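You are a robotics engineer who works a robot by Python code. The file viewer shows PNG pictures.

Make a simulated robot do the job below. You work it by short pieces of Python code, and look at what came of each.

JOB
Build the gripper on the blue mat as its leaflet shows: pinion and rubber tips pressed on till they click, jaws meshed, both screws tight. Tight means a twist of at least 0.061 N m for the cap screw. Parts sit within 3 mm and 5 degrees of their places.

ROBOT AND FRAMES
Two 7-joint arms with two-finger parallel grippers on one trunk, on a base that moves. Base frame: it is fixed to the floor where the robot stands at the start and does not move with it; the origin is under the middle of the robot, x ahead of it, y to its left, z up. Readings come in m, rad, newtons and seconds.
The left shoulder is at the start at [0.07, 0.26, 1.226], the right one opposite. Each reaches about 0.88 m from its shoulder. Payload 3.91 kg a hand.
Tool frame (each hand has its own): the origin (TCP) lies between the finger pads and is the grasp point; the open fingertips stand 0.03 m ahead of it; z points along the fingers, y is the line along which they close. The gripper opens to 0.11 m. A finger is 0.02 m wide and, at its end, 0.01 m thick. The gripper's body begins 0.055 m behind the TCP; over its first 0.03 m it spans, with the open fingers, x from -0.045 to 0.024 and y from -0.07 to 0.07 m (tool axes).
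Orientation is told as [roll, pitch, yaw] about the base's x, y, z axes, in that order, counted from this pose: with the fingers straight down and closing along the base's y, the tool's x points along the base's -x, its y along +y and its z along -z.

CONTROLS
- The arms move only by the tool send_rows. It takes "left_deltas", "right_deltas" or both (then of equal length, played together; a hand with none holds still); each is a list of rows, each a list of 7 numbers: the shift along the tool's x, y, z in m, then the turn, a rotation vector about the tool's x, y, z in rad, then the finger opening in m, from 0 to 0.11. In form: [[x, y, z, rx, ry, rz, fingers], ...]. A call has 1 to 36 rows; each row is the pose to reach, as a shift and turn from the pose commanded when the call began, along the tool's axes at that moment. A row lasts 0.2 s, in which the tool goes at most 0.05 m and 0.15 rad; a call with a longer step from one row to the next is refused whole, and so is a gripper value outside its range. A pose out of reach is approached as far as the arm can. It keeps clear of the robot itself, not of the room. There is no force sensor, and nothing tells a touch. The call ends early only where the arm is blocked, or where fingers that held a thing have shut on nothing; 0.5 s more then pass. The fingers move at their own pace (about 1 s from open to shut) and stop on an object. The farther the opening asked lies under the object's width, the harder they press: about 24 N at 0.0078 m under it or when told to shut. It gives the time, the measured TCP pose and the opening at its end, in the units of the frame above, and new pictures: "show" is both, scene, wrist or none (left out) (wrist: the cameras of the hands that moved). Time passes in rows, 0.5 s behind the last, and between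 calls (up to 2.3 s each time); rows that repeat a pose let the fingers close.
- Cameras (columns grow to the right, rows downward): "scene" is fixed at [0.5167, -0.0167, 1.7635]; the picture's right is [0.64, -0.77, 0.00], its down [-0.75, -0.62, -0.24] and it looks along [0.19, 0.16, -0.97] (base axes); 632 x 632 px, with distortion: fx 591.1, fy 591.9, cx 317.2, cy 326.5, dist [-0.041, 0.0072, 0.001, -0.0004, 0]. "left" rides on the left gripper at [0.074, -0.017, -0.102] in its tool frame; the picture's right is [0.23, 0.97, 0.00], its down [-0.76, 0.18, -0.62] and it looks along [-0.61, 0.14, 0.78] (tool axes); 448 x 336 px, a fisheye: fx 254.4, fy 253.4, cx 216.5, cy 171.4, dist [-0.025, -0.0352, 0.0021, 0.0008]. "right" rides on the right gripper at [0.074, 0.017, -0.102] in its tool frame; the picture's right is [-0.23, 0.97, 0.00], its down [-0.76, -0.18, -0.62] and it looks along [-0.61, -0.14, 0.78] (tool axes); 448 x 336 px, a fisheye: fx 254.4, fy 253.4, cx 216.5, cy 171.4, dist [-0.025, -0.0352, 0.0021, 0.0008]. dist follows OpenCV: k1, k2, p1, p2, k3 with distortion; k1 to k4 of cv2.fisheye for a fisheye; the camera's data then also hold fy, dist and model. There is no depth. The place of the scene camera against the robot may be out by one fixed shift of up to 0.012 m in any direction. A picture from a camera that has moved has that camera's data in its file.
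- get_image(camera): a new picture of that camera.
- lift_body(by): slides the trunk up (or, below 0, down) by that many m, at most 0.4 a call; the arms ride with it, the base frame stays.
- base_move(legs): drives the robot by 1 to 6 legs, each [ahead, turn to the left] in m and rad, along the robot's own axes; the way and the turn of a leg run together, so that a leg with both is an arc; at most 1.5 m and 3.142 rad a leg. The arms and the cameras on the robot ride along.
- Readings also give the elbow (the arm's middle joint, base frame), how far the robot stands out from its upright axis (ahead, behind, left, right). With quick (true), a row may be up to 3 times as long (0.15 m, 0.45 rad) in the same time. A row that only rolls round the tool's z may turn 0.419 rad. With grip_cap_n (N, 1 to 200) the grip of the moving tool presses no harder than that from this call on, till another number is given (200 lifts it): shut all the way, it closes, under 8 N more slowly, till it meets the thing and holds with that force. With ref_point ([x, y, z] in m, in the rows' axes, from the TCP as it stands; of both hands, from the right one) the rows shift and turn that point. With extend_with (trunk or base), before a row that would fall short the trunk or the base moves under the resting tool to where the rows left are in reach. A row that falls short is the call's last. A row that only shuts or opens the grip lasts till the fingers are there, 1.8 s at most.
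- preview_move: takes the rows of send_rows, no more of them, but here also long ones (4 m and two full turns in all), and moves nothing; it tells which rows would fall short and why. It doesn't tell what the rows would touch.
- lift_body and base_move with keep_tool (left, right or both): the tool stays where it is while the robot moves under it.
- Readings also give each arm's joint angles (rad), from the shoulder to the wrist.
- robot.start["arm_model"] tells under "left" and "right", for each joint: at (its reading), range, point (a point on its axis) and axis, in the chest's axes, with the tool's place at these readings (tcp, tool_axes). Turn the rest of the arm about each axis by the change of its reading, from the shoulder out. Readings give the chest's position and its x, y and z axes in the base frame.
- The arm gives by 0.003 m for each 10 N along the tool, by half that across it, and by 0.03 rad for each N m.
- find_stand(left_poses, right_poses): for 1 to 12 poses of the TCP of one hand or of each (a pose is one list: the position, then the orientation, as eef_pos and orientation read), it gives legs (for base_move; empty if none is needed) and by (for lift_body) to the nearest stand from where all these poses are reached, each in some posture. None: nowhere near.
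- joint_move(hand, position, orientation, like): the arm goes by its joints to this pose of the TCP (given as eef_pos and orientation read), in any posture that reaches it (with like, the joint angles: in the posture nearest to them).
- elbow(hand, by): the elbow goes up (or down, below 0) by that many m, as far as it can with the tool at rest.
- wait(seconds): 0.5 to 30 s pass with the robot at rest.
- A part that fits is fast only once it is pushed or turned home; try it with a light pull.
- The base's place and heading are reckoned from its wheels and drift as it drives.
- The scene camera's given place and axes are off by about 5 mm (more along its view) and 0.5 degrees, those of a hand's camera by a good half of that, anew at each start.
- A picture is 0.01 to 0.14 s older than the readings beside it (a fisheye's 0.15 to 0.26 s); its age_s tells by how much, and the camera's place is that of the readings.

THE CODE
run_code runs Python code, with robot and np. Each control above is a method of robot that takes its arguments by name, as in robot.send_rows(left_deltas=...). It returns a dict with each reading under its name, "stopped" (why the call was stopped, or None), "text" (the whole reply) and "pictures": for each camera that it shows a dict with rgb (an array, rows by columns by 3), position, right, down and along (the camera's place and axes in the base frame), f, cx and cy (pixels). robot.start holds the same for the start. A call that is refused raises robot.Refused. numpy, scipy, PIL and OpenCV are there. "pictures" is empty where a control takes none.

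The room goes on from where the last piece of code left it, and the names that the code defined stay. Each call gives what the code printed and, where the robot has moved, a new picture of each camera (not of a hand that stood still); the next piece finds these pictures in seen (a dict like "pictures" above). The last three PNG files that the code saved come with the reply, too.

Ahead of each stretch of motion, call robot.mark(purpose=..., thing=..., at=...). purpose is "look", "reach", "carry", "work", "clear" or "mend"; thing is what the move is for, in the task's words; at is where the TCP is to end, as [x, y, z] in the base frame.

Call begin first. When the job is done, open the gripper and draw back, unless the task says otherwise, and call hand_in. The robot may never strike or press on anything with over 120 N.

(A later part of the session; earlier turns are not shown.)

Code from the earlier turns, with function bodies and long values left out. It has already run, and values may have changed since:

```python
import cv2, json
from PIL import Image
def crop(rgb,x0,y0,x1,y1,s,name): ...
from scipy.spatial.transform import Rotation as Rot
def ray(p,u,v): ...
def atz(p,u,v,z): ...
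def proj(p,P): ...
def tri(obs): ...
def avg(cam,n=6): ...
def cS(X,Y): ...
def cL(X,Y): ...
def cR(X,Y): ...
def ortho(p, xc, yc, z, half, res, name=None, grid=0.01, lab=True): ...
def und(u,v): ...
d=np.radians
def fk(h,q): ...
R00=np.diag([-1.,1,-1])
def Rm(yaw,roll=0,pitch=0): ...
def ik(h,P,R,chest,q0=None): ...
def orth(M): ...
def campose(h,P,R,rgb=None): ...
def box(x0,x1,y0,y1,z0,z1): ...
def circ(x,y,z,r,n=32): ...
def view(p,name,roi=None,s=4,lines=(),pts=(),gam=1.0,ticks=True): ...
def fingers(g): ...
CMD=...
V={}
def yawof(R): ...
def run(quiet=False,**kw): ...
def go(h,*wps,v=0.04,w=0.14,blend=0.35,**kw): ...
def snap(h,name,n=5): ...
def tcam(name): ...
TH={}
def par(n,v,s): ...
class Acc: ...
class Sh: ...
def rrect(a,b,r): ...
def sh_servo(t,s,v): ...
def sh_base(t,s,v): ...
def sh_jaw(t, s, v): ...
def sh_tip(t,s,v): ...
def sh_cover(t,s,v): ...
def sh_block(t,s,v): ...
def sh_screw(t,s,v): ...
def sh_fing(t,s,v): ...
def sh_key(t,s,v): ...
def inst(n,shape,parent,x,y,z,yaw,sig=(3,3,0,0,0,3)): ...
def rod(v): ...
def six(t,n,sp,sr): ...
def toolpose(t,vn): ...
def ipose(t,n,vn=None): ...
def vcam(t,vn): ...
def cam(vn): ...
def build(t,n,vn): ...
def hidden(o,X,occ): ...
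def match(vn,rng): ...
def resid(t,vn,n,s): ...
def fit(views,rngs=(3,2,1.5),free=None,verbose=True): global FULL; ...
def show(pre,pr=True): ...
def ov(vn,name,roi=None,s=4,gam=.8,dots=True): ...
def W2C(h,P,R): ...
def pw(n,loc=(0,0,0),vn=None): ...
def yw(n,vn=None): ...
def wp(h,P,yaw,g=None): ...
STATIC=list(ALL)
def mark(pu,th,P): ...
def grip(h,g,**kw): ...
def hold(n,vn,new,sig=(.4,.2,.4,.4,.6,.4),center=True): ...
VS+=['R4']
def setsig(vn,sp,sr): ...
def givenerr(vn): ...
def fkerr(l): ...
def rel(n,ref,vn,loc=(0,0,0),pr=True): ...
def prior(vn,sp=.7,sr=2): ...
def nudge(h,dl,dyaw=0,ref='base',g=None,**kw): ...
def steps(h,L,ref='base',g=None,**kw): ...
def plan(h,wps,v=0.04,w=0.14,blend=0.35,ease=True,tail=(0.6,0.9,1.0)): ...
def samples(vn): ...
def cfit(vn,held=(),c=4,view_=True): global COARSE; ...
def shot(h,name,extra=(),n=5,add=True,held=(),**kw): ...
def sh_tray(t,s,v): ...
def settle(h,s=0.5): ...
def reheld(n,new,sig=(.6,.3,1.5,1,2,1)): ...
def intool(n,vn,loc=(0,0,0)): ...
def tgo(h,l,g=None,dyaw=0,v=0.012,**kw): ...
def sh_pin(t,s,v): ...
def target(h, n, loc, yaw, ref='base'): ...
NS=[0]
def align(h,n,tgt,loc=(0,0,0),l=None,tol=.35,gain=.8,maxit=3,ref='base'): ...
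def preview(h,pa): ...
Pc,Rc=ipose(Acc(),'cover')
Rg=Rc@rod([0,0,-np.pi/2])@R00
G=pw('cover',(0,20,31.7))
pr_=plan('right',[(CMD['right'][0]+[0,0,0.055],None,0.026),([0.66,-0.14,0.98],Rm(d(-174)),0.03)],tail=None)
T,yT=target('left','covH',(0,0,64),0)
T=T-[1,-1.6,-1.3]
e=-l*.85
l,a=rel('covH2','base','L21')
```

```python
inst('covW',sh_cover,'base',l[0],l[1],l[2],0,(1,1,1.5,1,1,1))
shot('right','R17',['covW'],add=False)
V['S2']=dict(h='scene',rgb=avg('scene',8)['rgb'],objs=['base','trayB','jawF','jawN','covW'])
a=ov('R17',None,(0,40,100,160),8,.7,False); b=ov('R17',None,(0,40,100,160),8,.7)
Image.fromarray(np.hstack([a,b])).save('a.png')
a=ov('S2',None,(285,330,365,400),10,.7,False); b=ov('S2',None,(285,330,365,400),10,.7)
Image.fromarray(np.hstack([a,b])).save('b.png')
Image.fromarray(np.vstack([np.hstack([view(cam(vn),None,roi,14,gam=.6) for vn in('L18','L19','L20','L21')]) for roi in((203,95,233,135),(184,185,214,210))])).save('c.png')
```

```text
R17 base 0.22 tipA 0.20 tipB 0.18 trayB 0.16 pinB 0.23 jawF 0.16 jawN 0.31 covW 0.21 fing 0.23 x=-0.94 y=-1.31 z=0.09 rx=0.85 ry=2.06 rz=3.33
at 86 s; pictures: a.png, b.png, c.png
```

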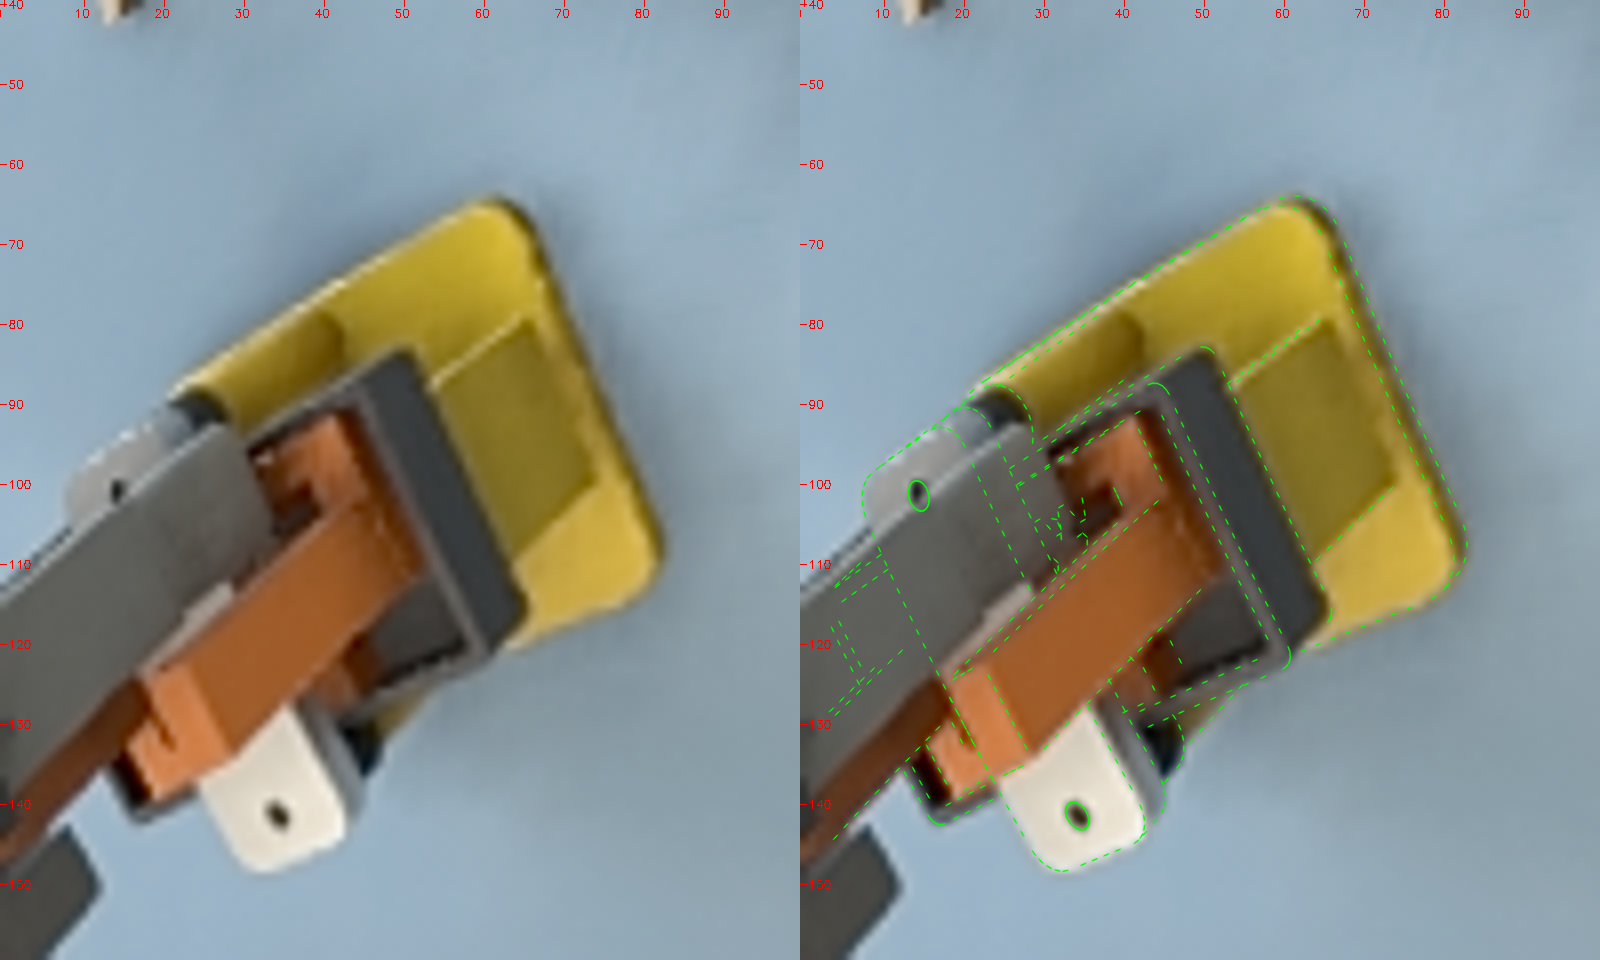

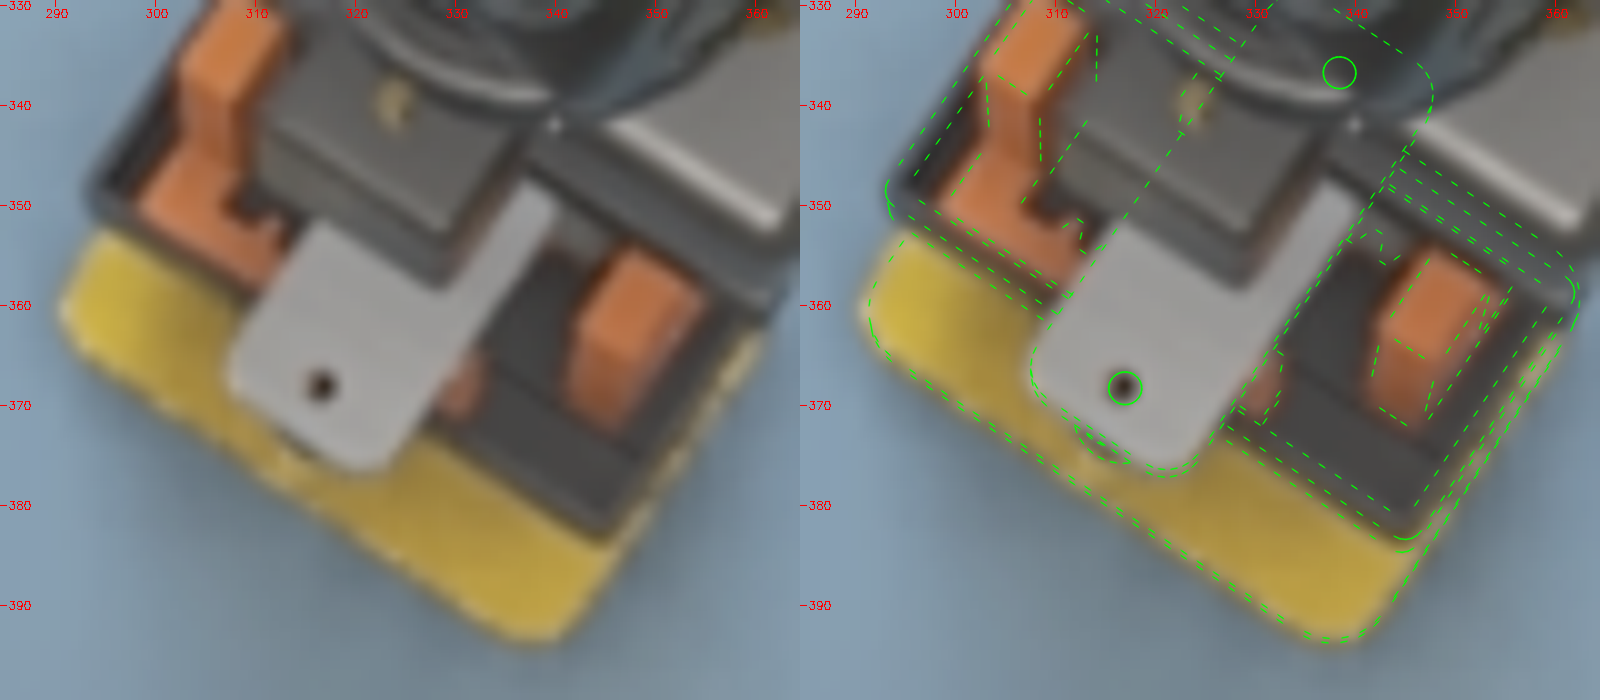

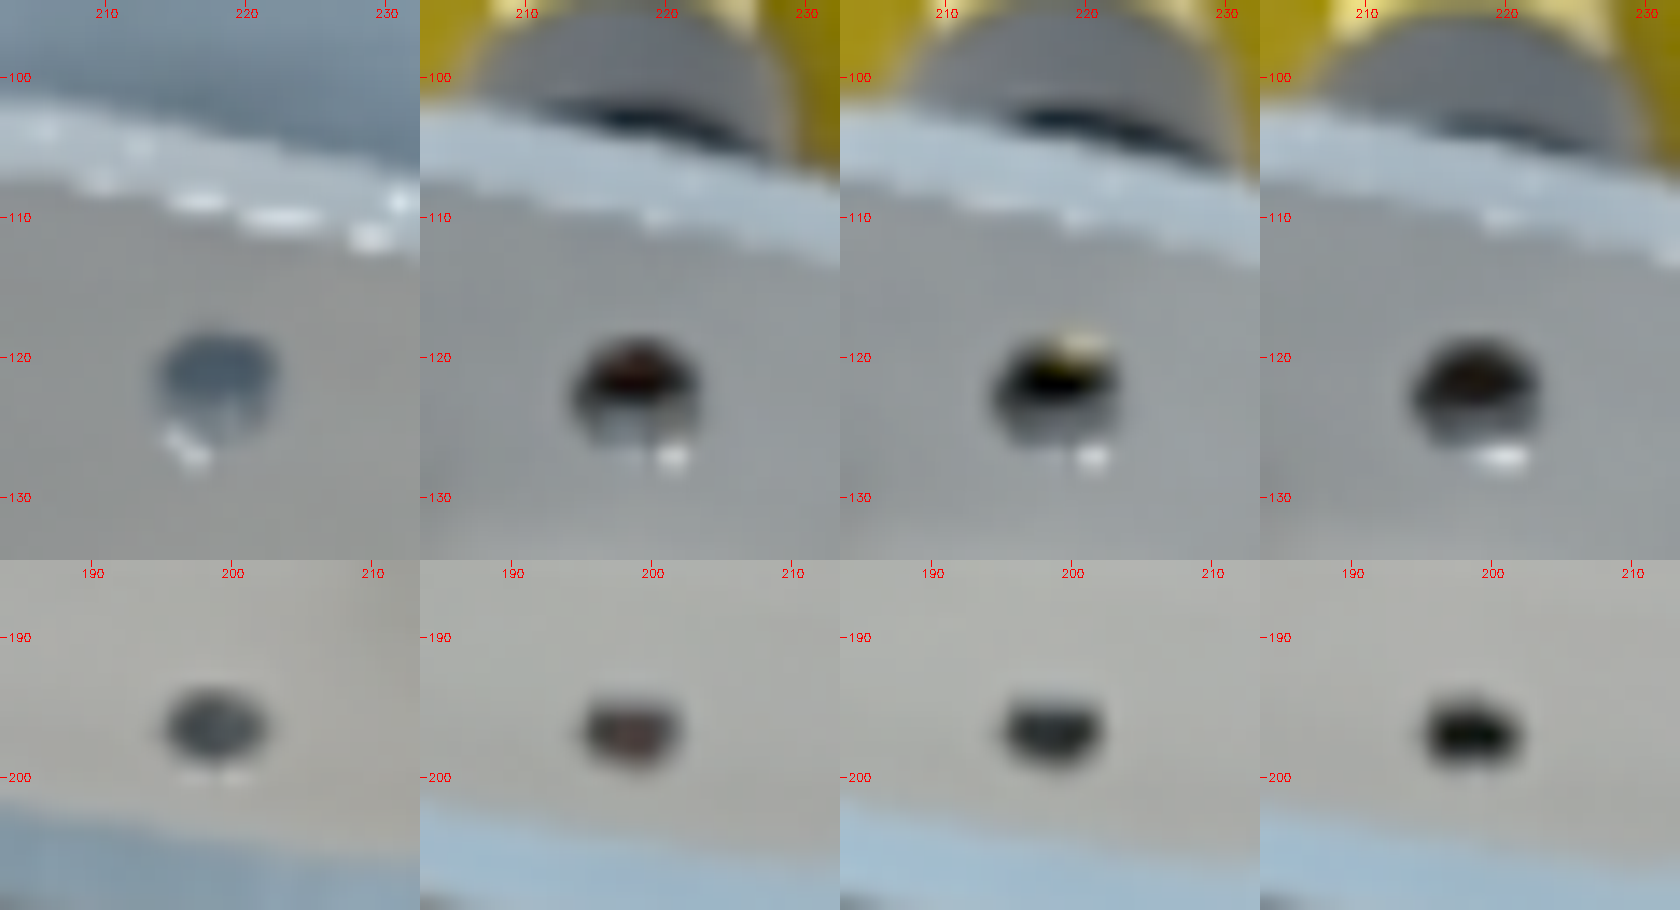

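```python
def pm(shape,pl):
    m=np.zeros(shape,np.uint8); cv2.fillPoly(m,[np.int32(pl)],1); return m
V['R17']['mask']=pm((336,448),[(0,108),(27,90),(35,100),(35,108),(0,138)])
V['S2']['mask']=pm((632,632),[(310,300),(309,345),(316,353),(328,360),(337,347),(343,356),(348,353),(362,364),(380,340),(380,300)])
sv=dict(TH)
for vn,n in(('L20','covH'),('L21','covH2'),('R17','covW'),('S2','covW')):
    TH.update(sv)
    fr=lambda k:k.split(':')[0]=='v'+vn or k in('base:x','base:y','base:rz','trayB:x','trayB:y','covW:x','covW:y','covW:rz')
    fit([vn],(1.5,1.2,1.2),free=fr); print('base',[round(TH['base:'+k]-sv['base:'+k],2) for k in('x','y','rz')],'tray',TH['trayB:x'].round(2),TH['trayB:y'].round(2)); rel(n,'base',vn,(0,30.2,0)); rel(n,'base',vn,(0,-30.2,0))
TH.update(sv)
```

```text
L20 base 0.44 tipA 0.21 tipB 0.20 trayB 0.18 jawF 0.50 jawN 0.19 covH 0.19 fing 0.20 x=1.45 y=-1.26 z=-0.52 rx=-1.19 ry=1.04 rz=1.18
base [np.float64(-0.03), np.float64(0.03), np.float64(0.1)] tray -0.15 -0.04
covH (0, 30.2, 0) in base [-0.39 29.39 59.95] yaw,ry,rx [-0.   -0.02  0.79]
covH (0, -30.2, 0) in base [ -0.4  -31.    59.12] yaw,ry,rx [-0.   -0.02  0.79]
L21 base 0.38 tipA 0.18 tipB 0.21 trayB 0.20 jawF 0.58 jawN 0.23 covH2 0.18 fing 0.28 x=1.29 y=-2.22 z=3.75 rx=3.61 ry=5.71 rz=3.54
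base [np.float64(-0.21), np.float64(-0.35), np.float64(0.41)] tray -0.11 -0.24
covH2 (0, 30.2, 0) in base [ 0.43 29.91 59.28] yaw,ry,rx [-0.14  0.21  0.42]
covH2 (0, -30.2, 0) in base [  0.28 -30.49  58.84] yaw,ry,rx [-0.14  0.21  0.42]
R17 base 0.20 tipA 0.21 tipB 0.17 trayB 0.12 jawF 0.18 jawN 0.27 covW 0.14 fing 0.23 x=-0.96 y=-1.09 z=0.04 rx=0.54 ry=2.14 rz=2.71
base [np.float64(0.11), np.float64(0.1), np.float64(0.08)] tray -0.2 0.05
covW (0, 30.2, 0) in base [ 0.72 30.08 59.06] yaw,ry,rx [0.01 0.   0.  ]
covW (0, -30.2, 0) in base [  0.74 -30.32  59.06] yaw,ry,rx [0.01 0.   0.  ]
S2 base 0.33 trayB 0.25 jawF 0.27 jawN 0.28 covW 0.18 
base [np.float64(-0.27), np.float64(0.67), np.float64(0.05)] tray 0.03 0.23
covW (0, 30.2, 0) in base [ 0.37 30.13 59.06] yaw,ry,rx [-0.05  0.    0.  ]
covW (0, -30.2, 0) in base [  0.31 -30.27  59.06] yaw,ry,rx [-0.05  0.    0.  ]
at 86 s; pictures: none, as the robot has not moved
```

```python
steps('left',[(-.2,0,3.3),(-.6,.1,3.3)]); settle('left')
shot('left','L22',['covH2'],held=['covH2'],add=False); l,a=rel('covH2','base','L22')
```

```text
left t 86.6 cmd [0.689  0.0932 0.8913] yaw -174.4 err mm [ 0.1 -2.9  1.5] mrad [4. 4. 3.] gap 0.0292 q [1.787, 0.136, -2.176, 1.845, -0.967, 0.065, 0.195]
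settled 87.1 [ 0.1 -2.9  1.5] [3. 4. 1.]
L22 base 0.34 tipA 0.19 tipB 0.18 trayB 0.21 jawF 0.59 jawN 0.24 covH2 0.16 fing 0.21 x=1.55 y=-2.48 z=0.39 rx=-0.47 ry=3.99 rz=0.50
covH2 (0, 0, 0) in base [ 0.47 -0.16 59.02] yaw,ry,rx [0.12 0.   0.43]
at 87 s; pictures: scene
```

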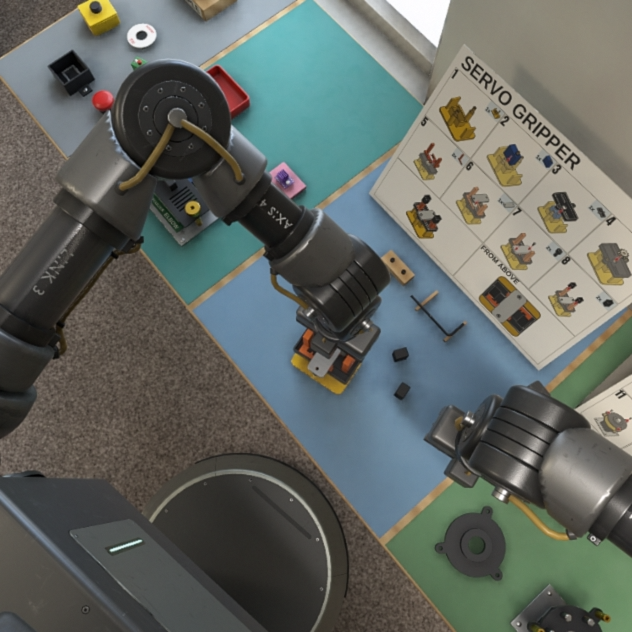

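```python
steps('left',[(0,0,2.0)]); settle('left')
shot('left','L23',['covH2'],held=['covH2'],add=False); l,a=rel('covH2','base','L23')
```

```text
left t 87.5 cmd [0.689  0.0932 0.8933] yaw -174.4 err mm [ 0.1 -2.9 -0.5] mrad [3. 4. 1.] gap 0.0292 q [1.787, 0.138, -2.175, 1.845, -0.967, 0.063, 0.195]
settled 88.0 [ 0.2 -3.  -0.5] [3. 4. 1.]
L23 base 0.37 tipA 0.20 tipB 0.21 trayB 0.24 jawF 0.65 jawN 0.26 covH2 0.16 fing 0.23 x=1.73 y=-2.60 z=-1.51 rx=-0.56 ry=3.75 rz=0.16
covH2 (0, 0, 0) in base [ 0.61  0.02 59.11] yaw,ry,rx [ 0.09 -0.06  0.48]
at 88 s; pictures: scene
```

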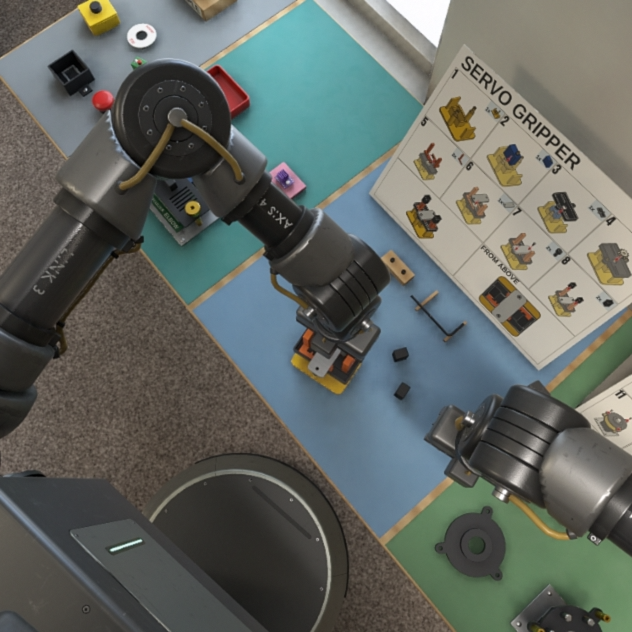

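```python
steps('left',[(-.8,0,0.5)]); settle('left')
shot('left','L24',['covH2'],held=['covH2'],add=False); l,a=rel('covH2','base','L24')
```

```text
left t 88.5 cmd [0.6889 0.094  0.8938] yaw -174.4 err mm [ 1.3 -2.4 -0.7] mrad [3. 2. 1.] gap 0.0292 q [1.789, 0.141, -2.175, 1.85, -0.967, 0.061, 0.197]
settled 89.0 [ 1.3 -2.4 -0.6] [3. 2. 1.]
L24 base 0.39 tipA 0.21 tipB 0.19 trayB 0.20 jawF 0.57 jawN 0.19 covH2 0.20 fing 0.21 x=1.28 y=-2.55 z=-1.22 rx=-0.89 ry=1.32 rz=0.89
covH2 (0, 0, 0) in base [-0.25 -0.31 59.84] yaw,ry,rx [ 0.16 -0.09  0.67]
at 89 s; pictures: scene
```

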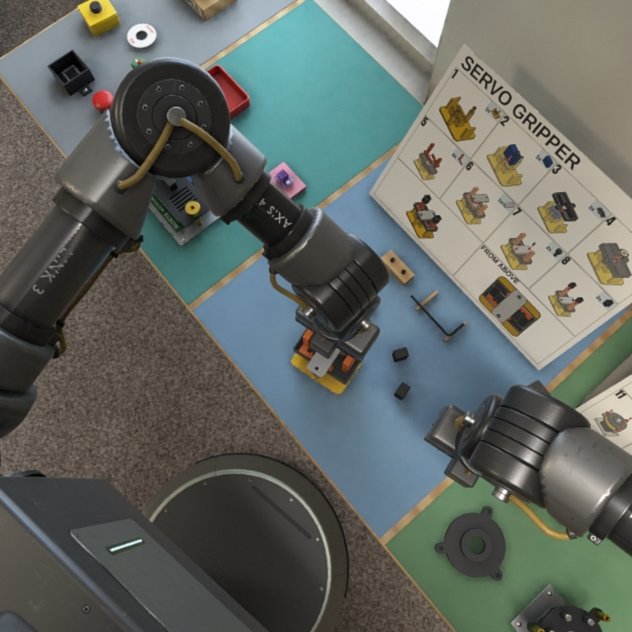

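```python
steps('left',[(0.05,.25,-1),(0.1,.25,-2),(0.1,.25,-3.2)]); settle('left')
shot('left','L25',['covH2'],held=['covH2'],add=False); l,a=rel('covH2','base','L25')
```

```text
left t 89.6 cmd [0.6892 0.094  0.8906] yaw -174.4 err mm [ 1.6 -1.1  1.9] mrad [3. 4. 1.] gap 0.0292 q [1.785, 0.141, -2.176, 1.845, -0.965, 0.063, 0.192]
settled 90.1 [ 1.6 -1.2  1.9] [3. 4. 1.]
L25 base 0.35 tipA 0.20 tipB 0.20 trayB 0.21 jawF 0.52 jawN 0.24 covH2 0.16 fing 0.29 x=2.20 y=-1.86 z=1.16 rx=-1.10 ry=2.92 rz=0.26
covH2 (0, 0, 0) in base [-0.78  0.85 59.06] yaw,ry,rx [ 0.05 -0.13  0.52]
at 90 s; pictures: scene
```

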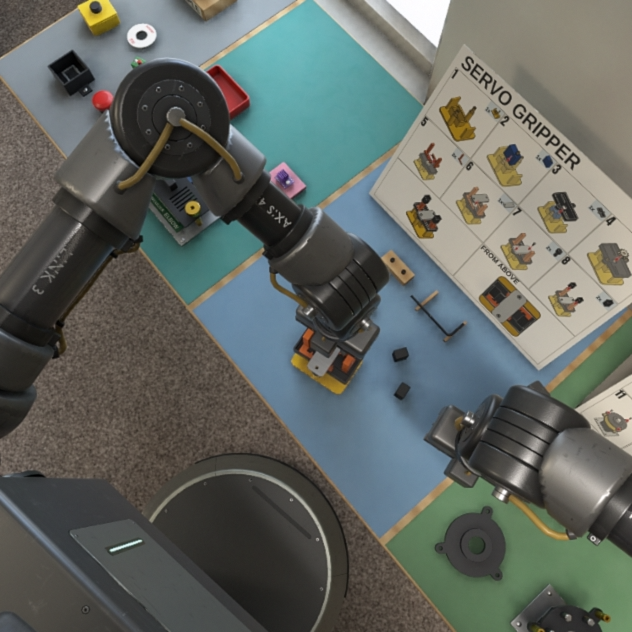

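```python
def meas(h,n,loc=(0,0,0),held=True,extra=()):
    settle(h); NS[0]+=1; vn='A%d'%NS[0]; shot(h,vn,[n]+list(extra),held=[n] if held else [],add=False); return rel(n,'base',vn,loc)[0],vn
steps('left',[(0.3,-.3,1.3),(0.75,-.8,1.3)],quiet=True); l,vn=meas('left','covH2')
for it in range(3):
    if l[2]<58.6 or np.linalg.norm(l[:2])<.2: break
    steps('left',[(-l[0],-l[1],0)],quiet=True); l,vn=meas('left','covH2')
```

```text
settled 91.3 [ 0.9 -1.1 -0.5] [3. 2. 1.]
A3 base 0.42 tipA 0.20 tipB 0.19 trayB 0.20 jawF 0.41 jawN 0.25 covH2 0.18 fing 0.19 x=1.48 y=-0.99 z=-0.26 rx=-1.39 ry=1.61 rz=0.66
covH2 (0, 0, 0) in base [-0.93 -0.52 58.95] yaw,ry,rx [ 0.16 -0.15  0.62]
settled 92.3 [-0.1 -1.   1.6] [3. 2. 1.]
A4 base 0.35 tipA 0.17 tipB 0.23 trayB 0.19 jawF 0.63 jawN 0.16 covH2 0.21 fing 0.24 x=0.73 y=-1.14 z=-0.08 rx=0.35 ry=1.20 rz=0.33
covH2 (0, 0, 0) in base [ 0.01 -0.75 59.07] yaw,ry,rx [ 0.1  -0.02  0.63]
settled 93.2 [ 0.5 -1.5  0.4] [0. 6. 3.]
A5 base 0.38 tipA 0.17 tipB 0.19 trayB 0.23 jawF 0.48 jawN 0.23 covH2 0.19 fing 0.24 x=1.03 y=-1.48 z=-0.56 rx=-1.97 ry=6.19 rz=0.33
covH2 (0, 0, 0) in base [ 0.43  0.08 58.74] yaw,ry,rx [ 0.09 -0.2   0.31]
settled 94.2 [ 0.2 -1.7  0.5] [-0.  4.  5.]
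A6 base 0.39 tipA 0.17 tipB 0.19 trayB 0.23 jawF 0.59 jawN 0.22 covH2 0.20 fing 0.25 x=0.93 y=-1.58 z=-0.40 rx=-3.59 ry=5.16 rz=2.05
covH2 (0, 0, 0) in base [ 0.19 -0.11 58.86] yaw,ry,rx [ 0.21 -0.25  0.32]
at 94 s; pictures: scene
```

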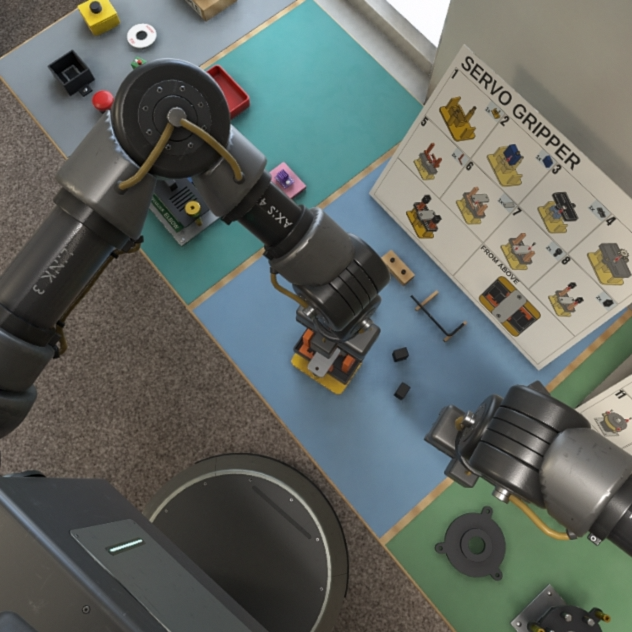

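```python
steps('left',[(-.1,0,-1),(-.15,0,-2.2),(-.15,0,-3.5)],quiet=True); l,vn=meas('left','covH2')
rel('covH2','base',vn,(0,30.2,0)); rel('covH2','base',vn,(0,-30.2,0))
ov(vn,'a.png',(100,40,340,220),6,.8)
```

```text
settled 95.7 [ 1.5 -2.6  2.2] [1. 6. 1.]
A7 base 0.43 tipA 0.17 tipB 0.22 trayB 0.22 jawF 0.49 jawN 0.29 covH2 0.20 fing 0.25 x=1.16 y=-2.02 z=1.41 rx=-1.26 ry=6.30 rz=-0.12
covH2 (0, 0, 0) in base [ 0.4  -0.08 57.64] yaw,ry,rx [ 0.1  -0.17 -1.09]
covH2 (0, 30.2, 0) in base [ 0.35 30.12 57.07] yaw,ry,rx [ 0.1  -0.17 -1.09]
covH2 (0, -30.2, 0) in base [  0.45 -30.27  58.21] yaw,ry,rx [ 0.1  -0.17 -1.09]
at 96 s; pictures: scene, a.png
```

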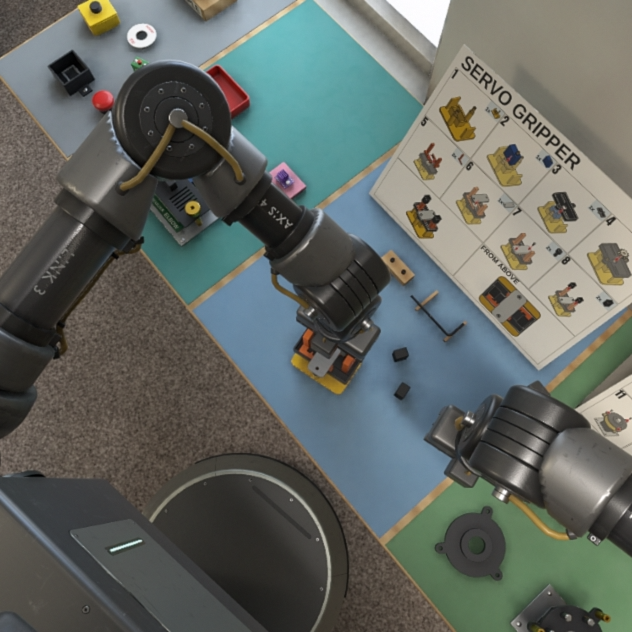

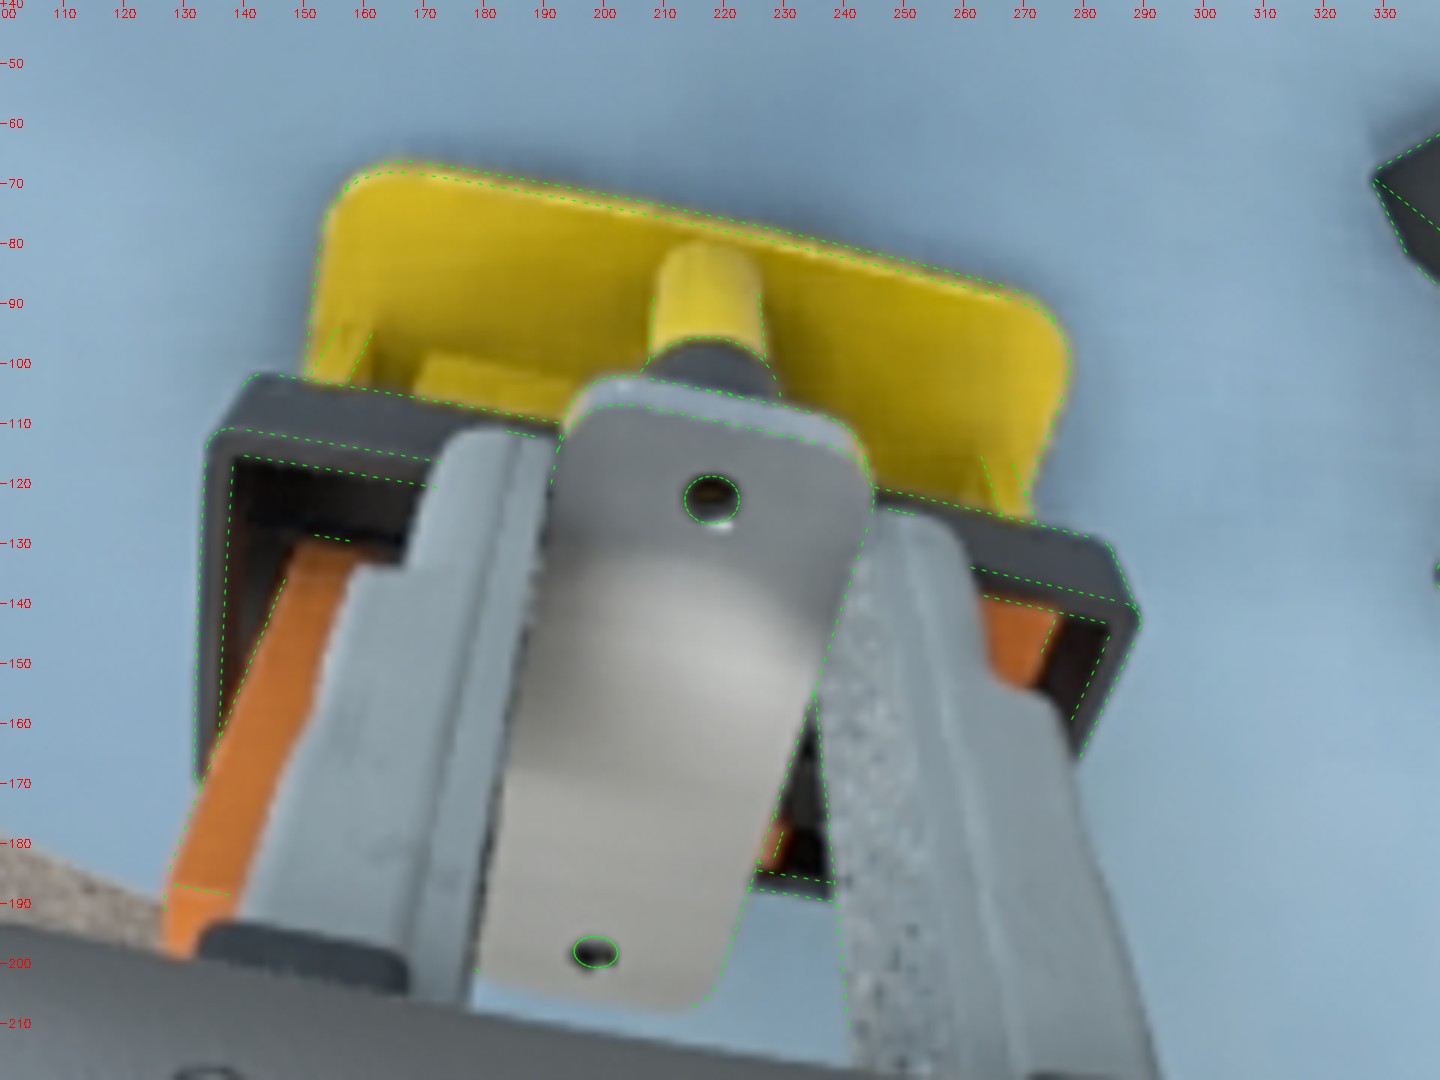

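```python
steps('left',[(-.15,0,0.3,-.3),(-.3,0,0.3,-.65)],quiet=True)
par('covH2:ry',-1,3)
l,vn=meas('left','covH2'); show('covH2')
rel('covH2','base',vn,(0,30.2,0)); rel('covH2','base',vn,(0,-30.2,0))
ov(vn,'a.png',(100,40,340,220),6,.8)
```

```text
settled 96.8 [ 0.2 -2.2  0.1] [-0. -6. -1.]
A8 base 0.38 tipA 0.20 tipB 0.21 trayB 0.19 jawF 0.39 jawN 0.24 covH2 0.17 fing 0.27 x=0.77 y=-2.02 z=0.38 rx=-3.60 ry=-6.51 rz=-2.57
covH2 (0, 0, 0) in base [-0.15 -0.15 56.9 ] yaw,ry,rx [-0.75 -0.16 -1.06]
covH2 x=-20.91(0.22) y=0.02(0.11) z=31.68(0.33) rx=0.07(0.71) ry=-1.41(0.36) rz=90.22(0.18)
covH2 (0, 30.2, 0) in base [ 0.25 30.04 56.34] yaw,ry,rx [-0.75 -0.16 -1.06]
covH2 (0, -30.2, 0) in base [ -0.55 -30.34  57.46] yaw,ry,rx [-0.75 -0.16 -1.06]
at 97 s; pictures: scene, a.png
```

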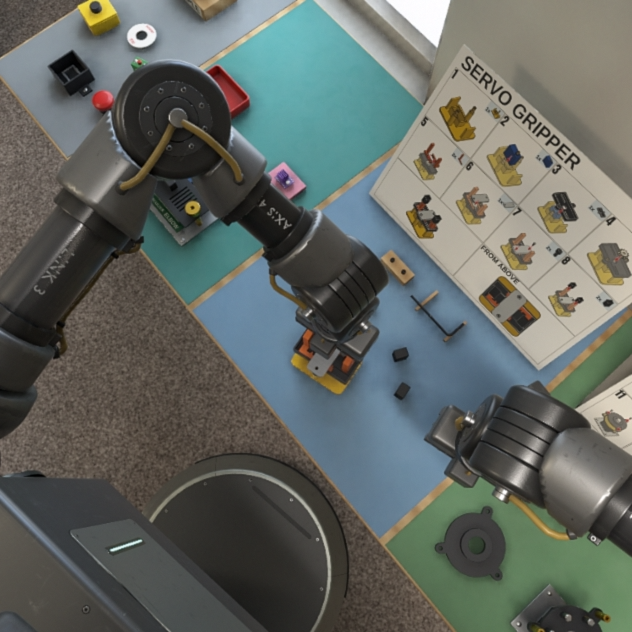

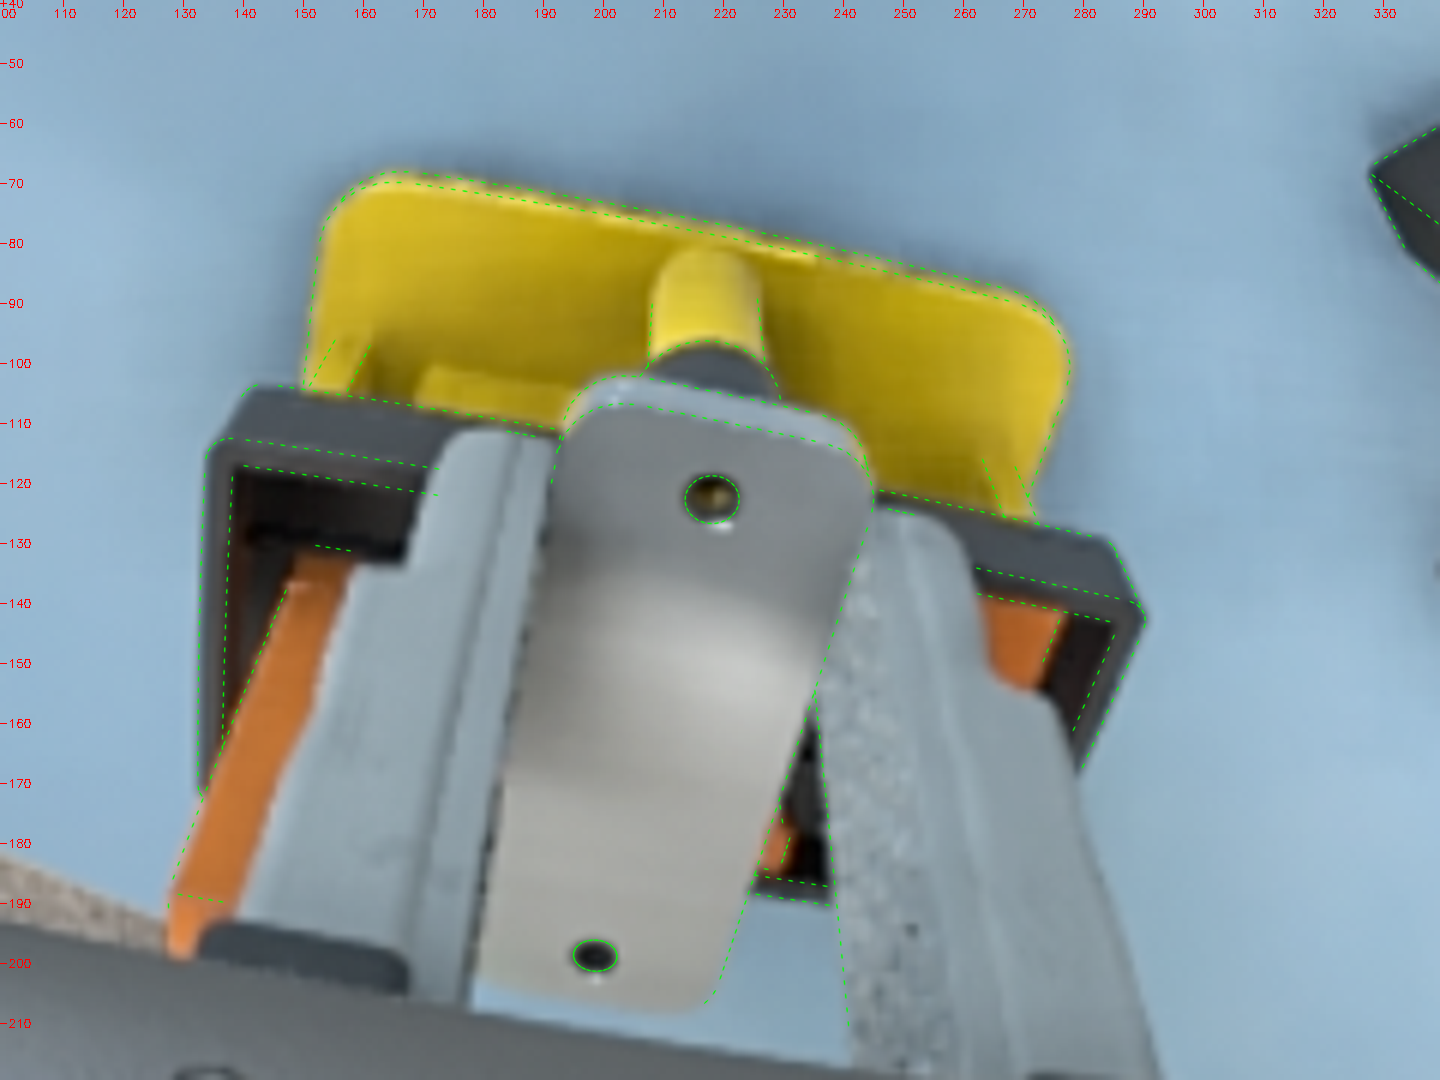

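```python
mark('clear','cover',CMD['left'][0]*1e3+[20,0,50])
steps('left',[(0,0,0,.4)],g=0.037,quiet=True); settle('left')
inst('covB',sh_cover,'base',0,0,56.3,0,(.5,.5,1.5,1.5,1,.7))
shot('left','L26',['covB'],held=['covB'],add=False); show('covB')
shot('right','R18',['covB'],add=False,mask=pm((336,448),[(0,108),(29,88),(38,100),(38,108),(0,140)]))
sv=dict(TH)
fit(['L26','R18'],(1.5,1.2),free=lambda k:k.split(':')[0] in('vL26','vR18','covB','base')); show('covB'); show('base'); print([sv['base:'+k] for k in('x','y','rz')])
ov('L26','a.png',(100,40,340,220),6,.8)
```

```text
settled 97.9 [ 0.5  0.1 -0.1] [4. 0. 2.]
L26 base 0.29 tipA 0.19 tipB 0.19 trayB 0.25 jawF 0.50 jawN 0.50 covB 0.18 fing 0.20 x=1.07 y=-0.68 z=-0.64 rx=2.24 ry=-0.02 rz=0.03
covB x=-0.23(0.08) y=0.17(0.21) z=56.50(0.31) rx=0.60(0.32) ry=-0.41(0.53) rz=-0.47(0.13)
R18 base 0.18 tipA 0.17 tipB 0.17 trayB 0.17 jawF 0.12 jawN 0.29 covB 0.16 fing 0.23 x=-0.31 y=-1.38 z=-0.14 rx=0.84 ry=1.45 rz=2.41
L26 base 0.30 tipA 0.19 tipB 0.21 trayB 0.24 jawF 0.46 jawN 0.44 covB 0.18 fing 0.20 x=1.06 y=-0.75 z=-0.70 rx=2.53 ry=-0.04 rz=0.43
R18 base 0.19 tipA 0.18 tipB 0.17 trayB 0.16 jawF 0.15 jawN 0.25 covB 0.12 fing 0.23 x=-0.25 y=-1.27 z=-0.29 rx=0.56 ry=1.31 rz=2.75
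covB x=-0.22(0.08) y=-0.01(0.15) z=56.17(0.21) rx=0.51(0.27) ry=-0.23(0.47) rz=-0.59(0.14)
base x=669.98(0.15) y=89.10(0.15) z=0.00 rx=0.00 ry=0.00 rz=-84.04(0.10)
[np.float64(669.9456898343374), np.float64(89.16682162270797), np.float64(-84.19055157031237)]
at 98 s; pictures: scene, left, a.png
```

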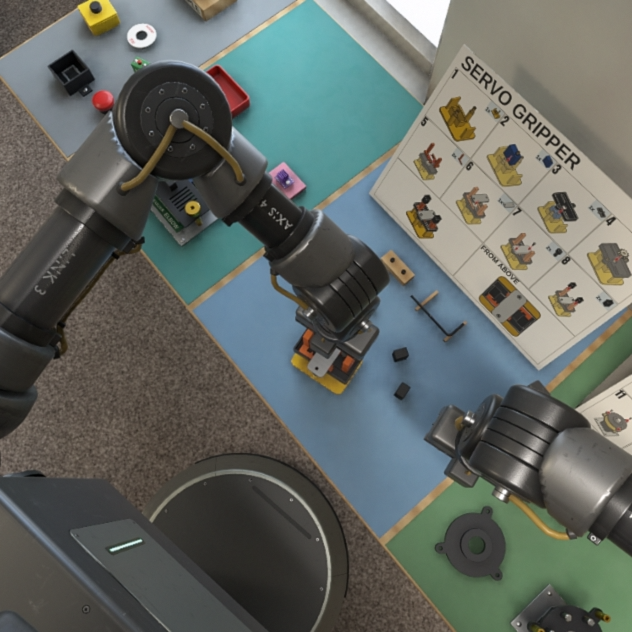

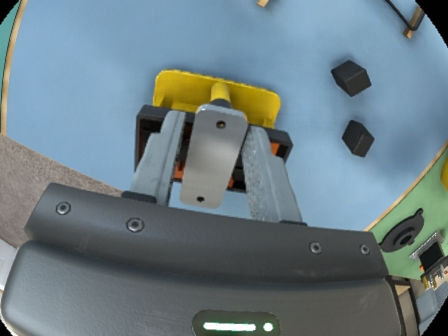

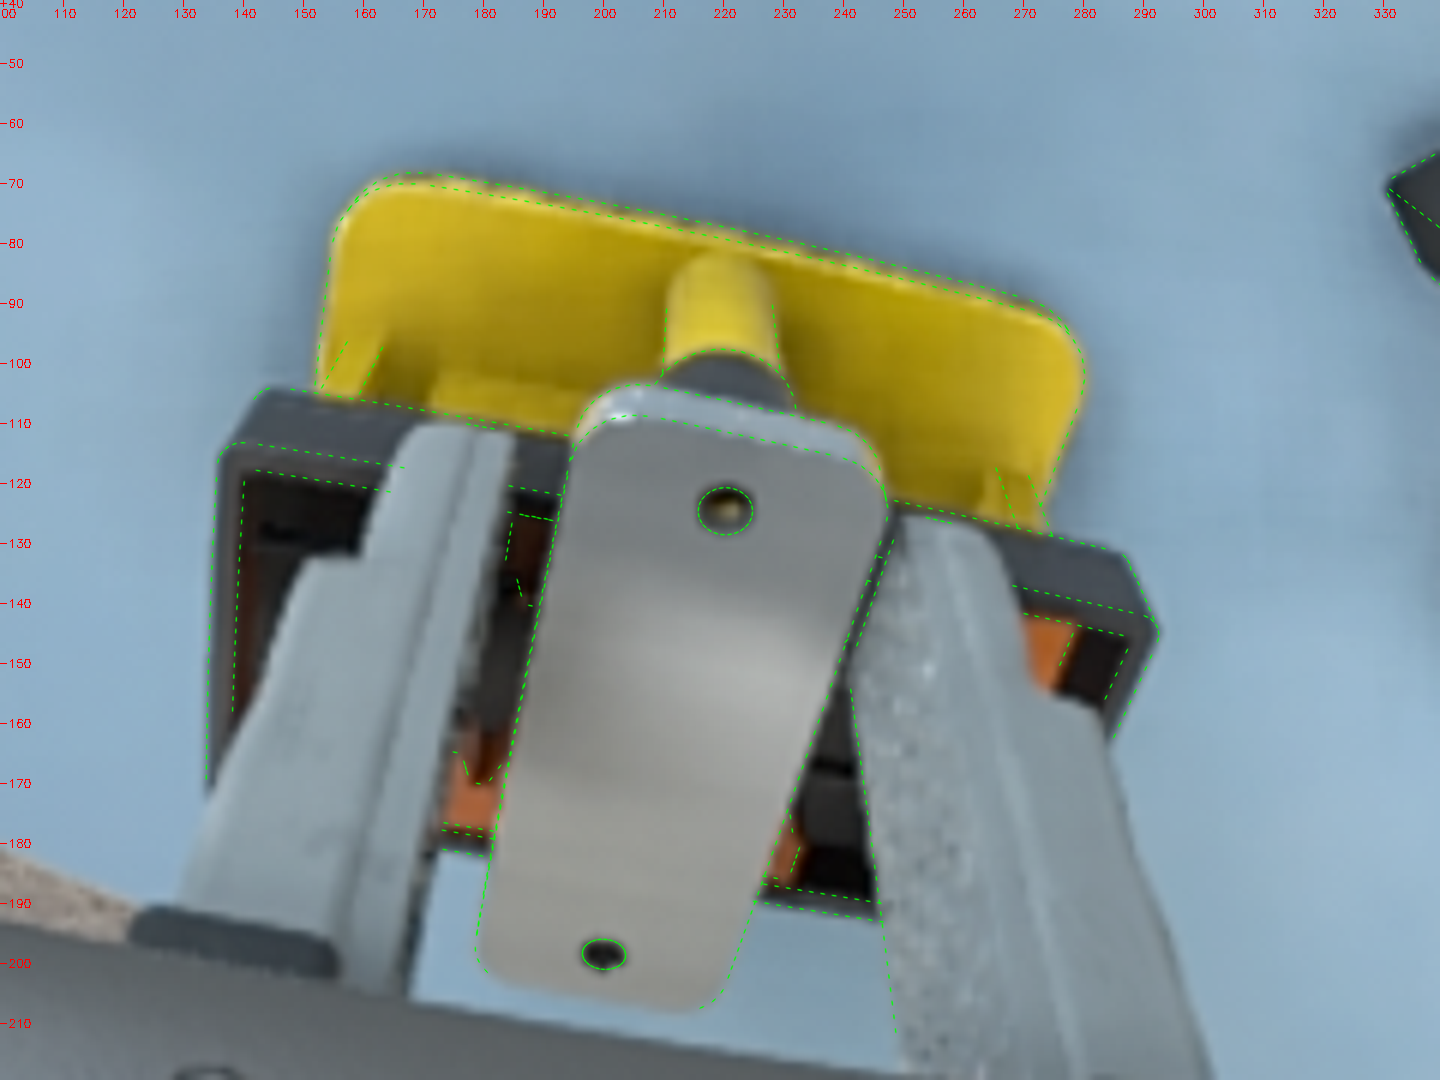

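```python
STATIC.append('covB'); VS+=['L26','R18']; fit(VS,(1.5,1.2),verbose=False)
for k in['scrA','scrB','s','k','block','f','covB']: show(k)
S=pw('scrA'); S[2]=TH['tz']+TH['k.h']
mark('reach','first screw',S+[0,0,31])
go('left',(CMD['left'][0]+[0.012,0,.025],None,.037),wp('left',[760,100,925],-150,.03),wp('left',S+[0,0,62],-100,.018),wp('left',S+[-.5,1.2,40],-100,.018),v=0.035); settle('left')
shot('left','L27'); fit(VS,(1.5,1.2),verbose=False)
for k in['vL27','scrA','scrB','s','k']: show(k)
intool('scrA','L27');intool('block','L27',(0,14,TH['k.h']))
ov('L27','a.png',(150,70,280,190),9,.7)
```

```text
scrA x=872.30(0.39) y=112.60(0.28) z=16.01(0.31) rx=0.00 ry=0.00 rz=0.00
scrB x=867.51(0.35) y=84.99(0.29) z=15.98(0.26) rx=0.00 ry=0.00 rz=0.00
s r=3.94(0.05) h=4.23(0.15)
k a=12.06(0.04) b=30.00(0.06) h=15.53(0.07)
block x=870.10(0.30) y=98.82(0.27) z=0.00 rx=0.00 ry=0.00 rz=-9.93(0.11)
f g=0.53(0.04) w=9.78(0.04) z=30.47(0.23)
covB x=-0.24(0.08) y=-0.01(0.16) z=55.97(0.23) rx=0.45(0.28) ry=-0.21(0.47) rz=-0.49(0.13)
left t 101.1 cmd [0.8718 0.1138 0.8561] yaw -100.0 err mm [ 0.7 -1.3 -1.4] mrad [-4. -0. -1.] gap 0.0184 q [1.552, -0.033, -2.169, 0.785, -1.105, 0.398, 0.75]
settled 101.6 [ 0.7 -1.2 -1.3] [-4. -0. -3.]
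L27 base 0.22 block 0.27 scrA 0.37 scrB 0.12 trayB 0.08 covB 0.11 fing 0.25 x=0.52 y=-1.21 z=-0.18 rx=-3.24 ry=0.65 rz=-1.52
vL27 x=0.60(0.29) y=-1.23(0.28) z=-0.31(0.30) rx=-3.29(1.73) ry=0.54(1.42) rz=-1.85(1.02)
scrA x=872.55(0.30) y=112.53(0.26) z=15.79(0.20) rx=0.00 ry=0.00 rz=0.00
scrB x=867.57(0.29) y=84.97(0.27) z=15.94(0.19) rx=0.00 ry=0.00 rz=0.00
s r=3.95(0.04) h=4.19(0.14)
k a=12.06(0.04) b=30.01(0.06) h=15.52(0.07)
scrA in tool [ 0.12  0.15 39.47] yaw diff 100.11
block in tool [ 0.19  0.13 39.74] yaw diff 90.13
at 102 s; pictures: scene, left, a.png
```

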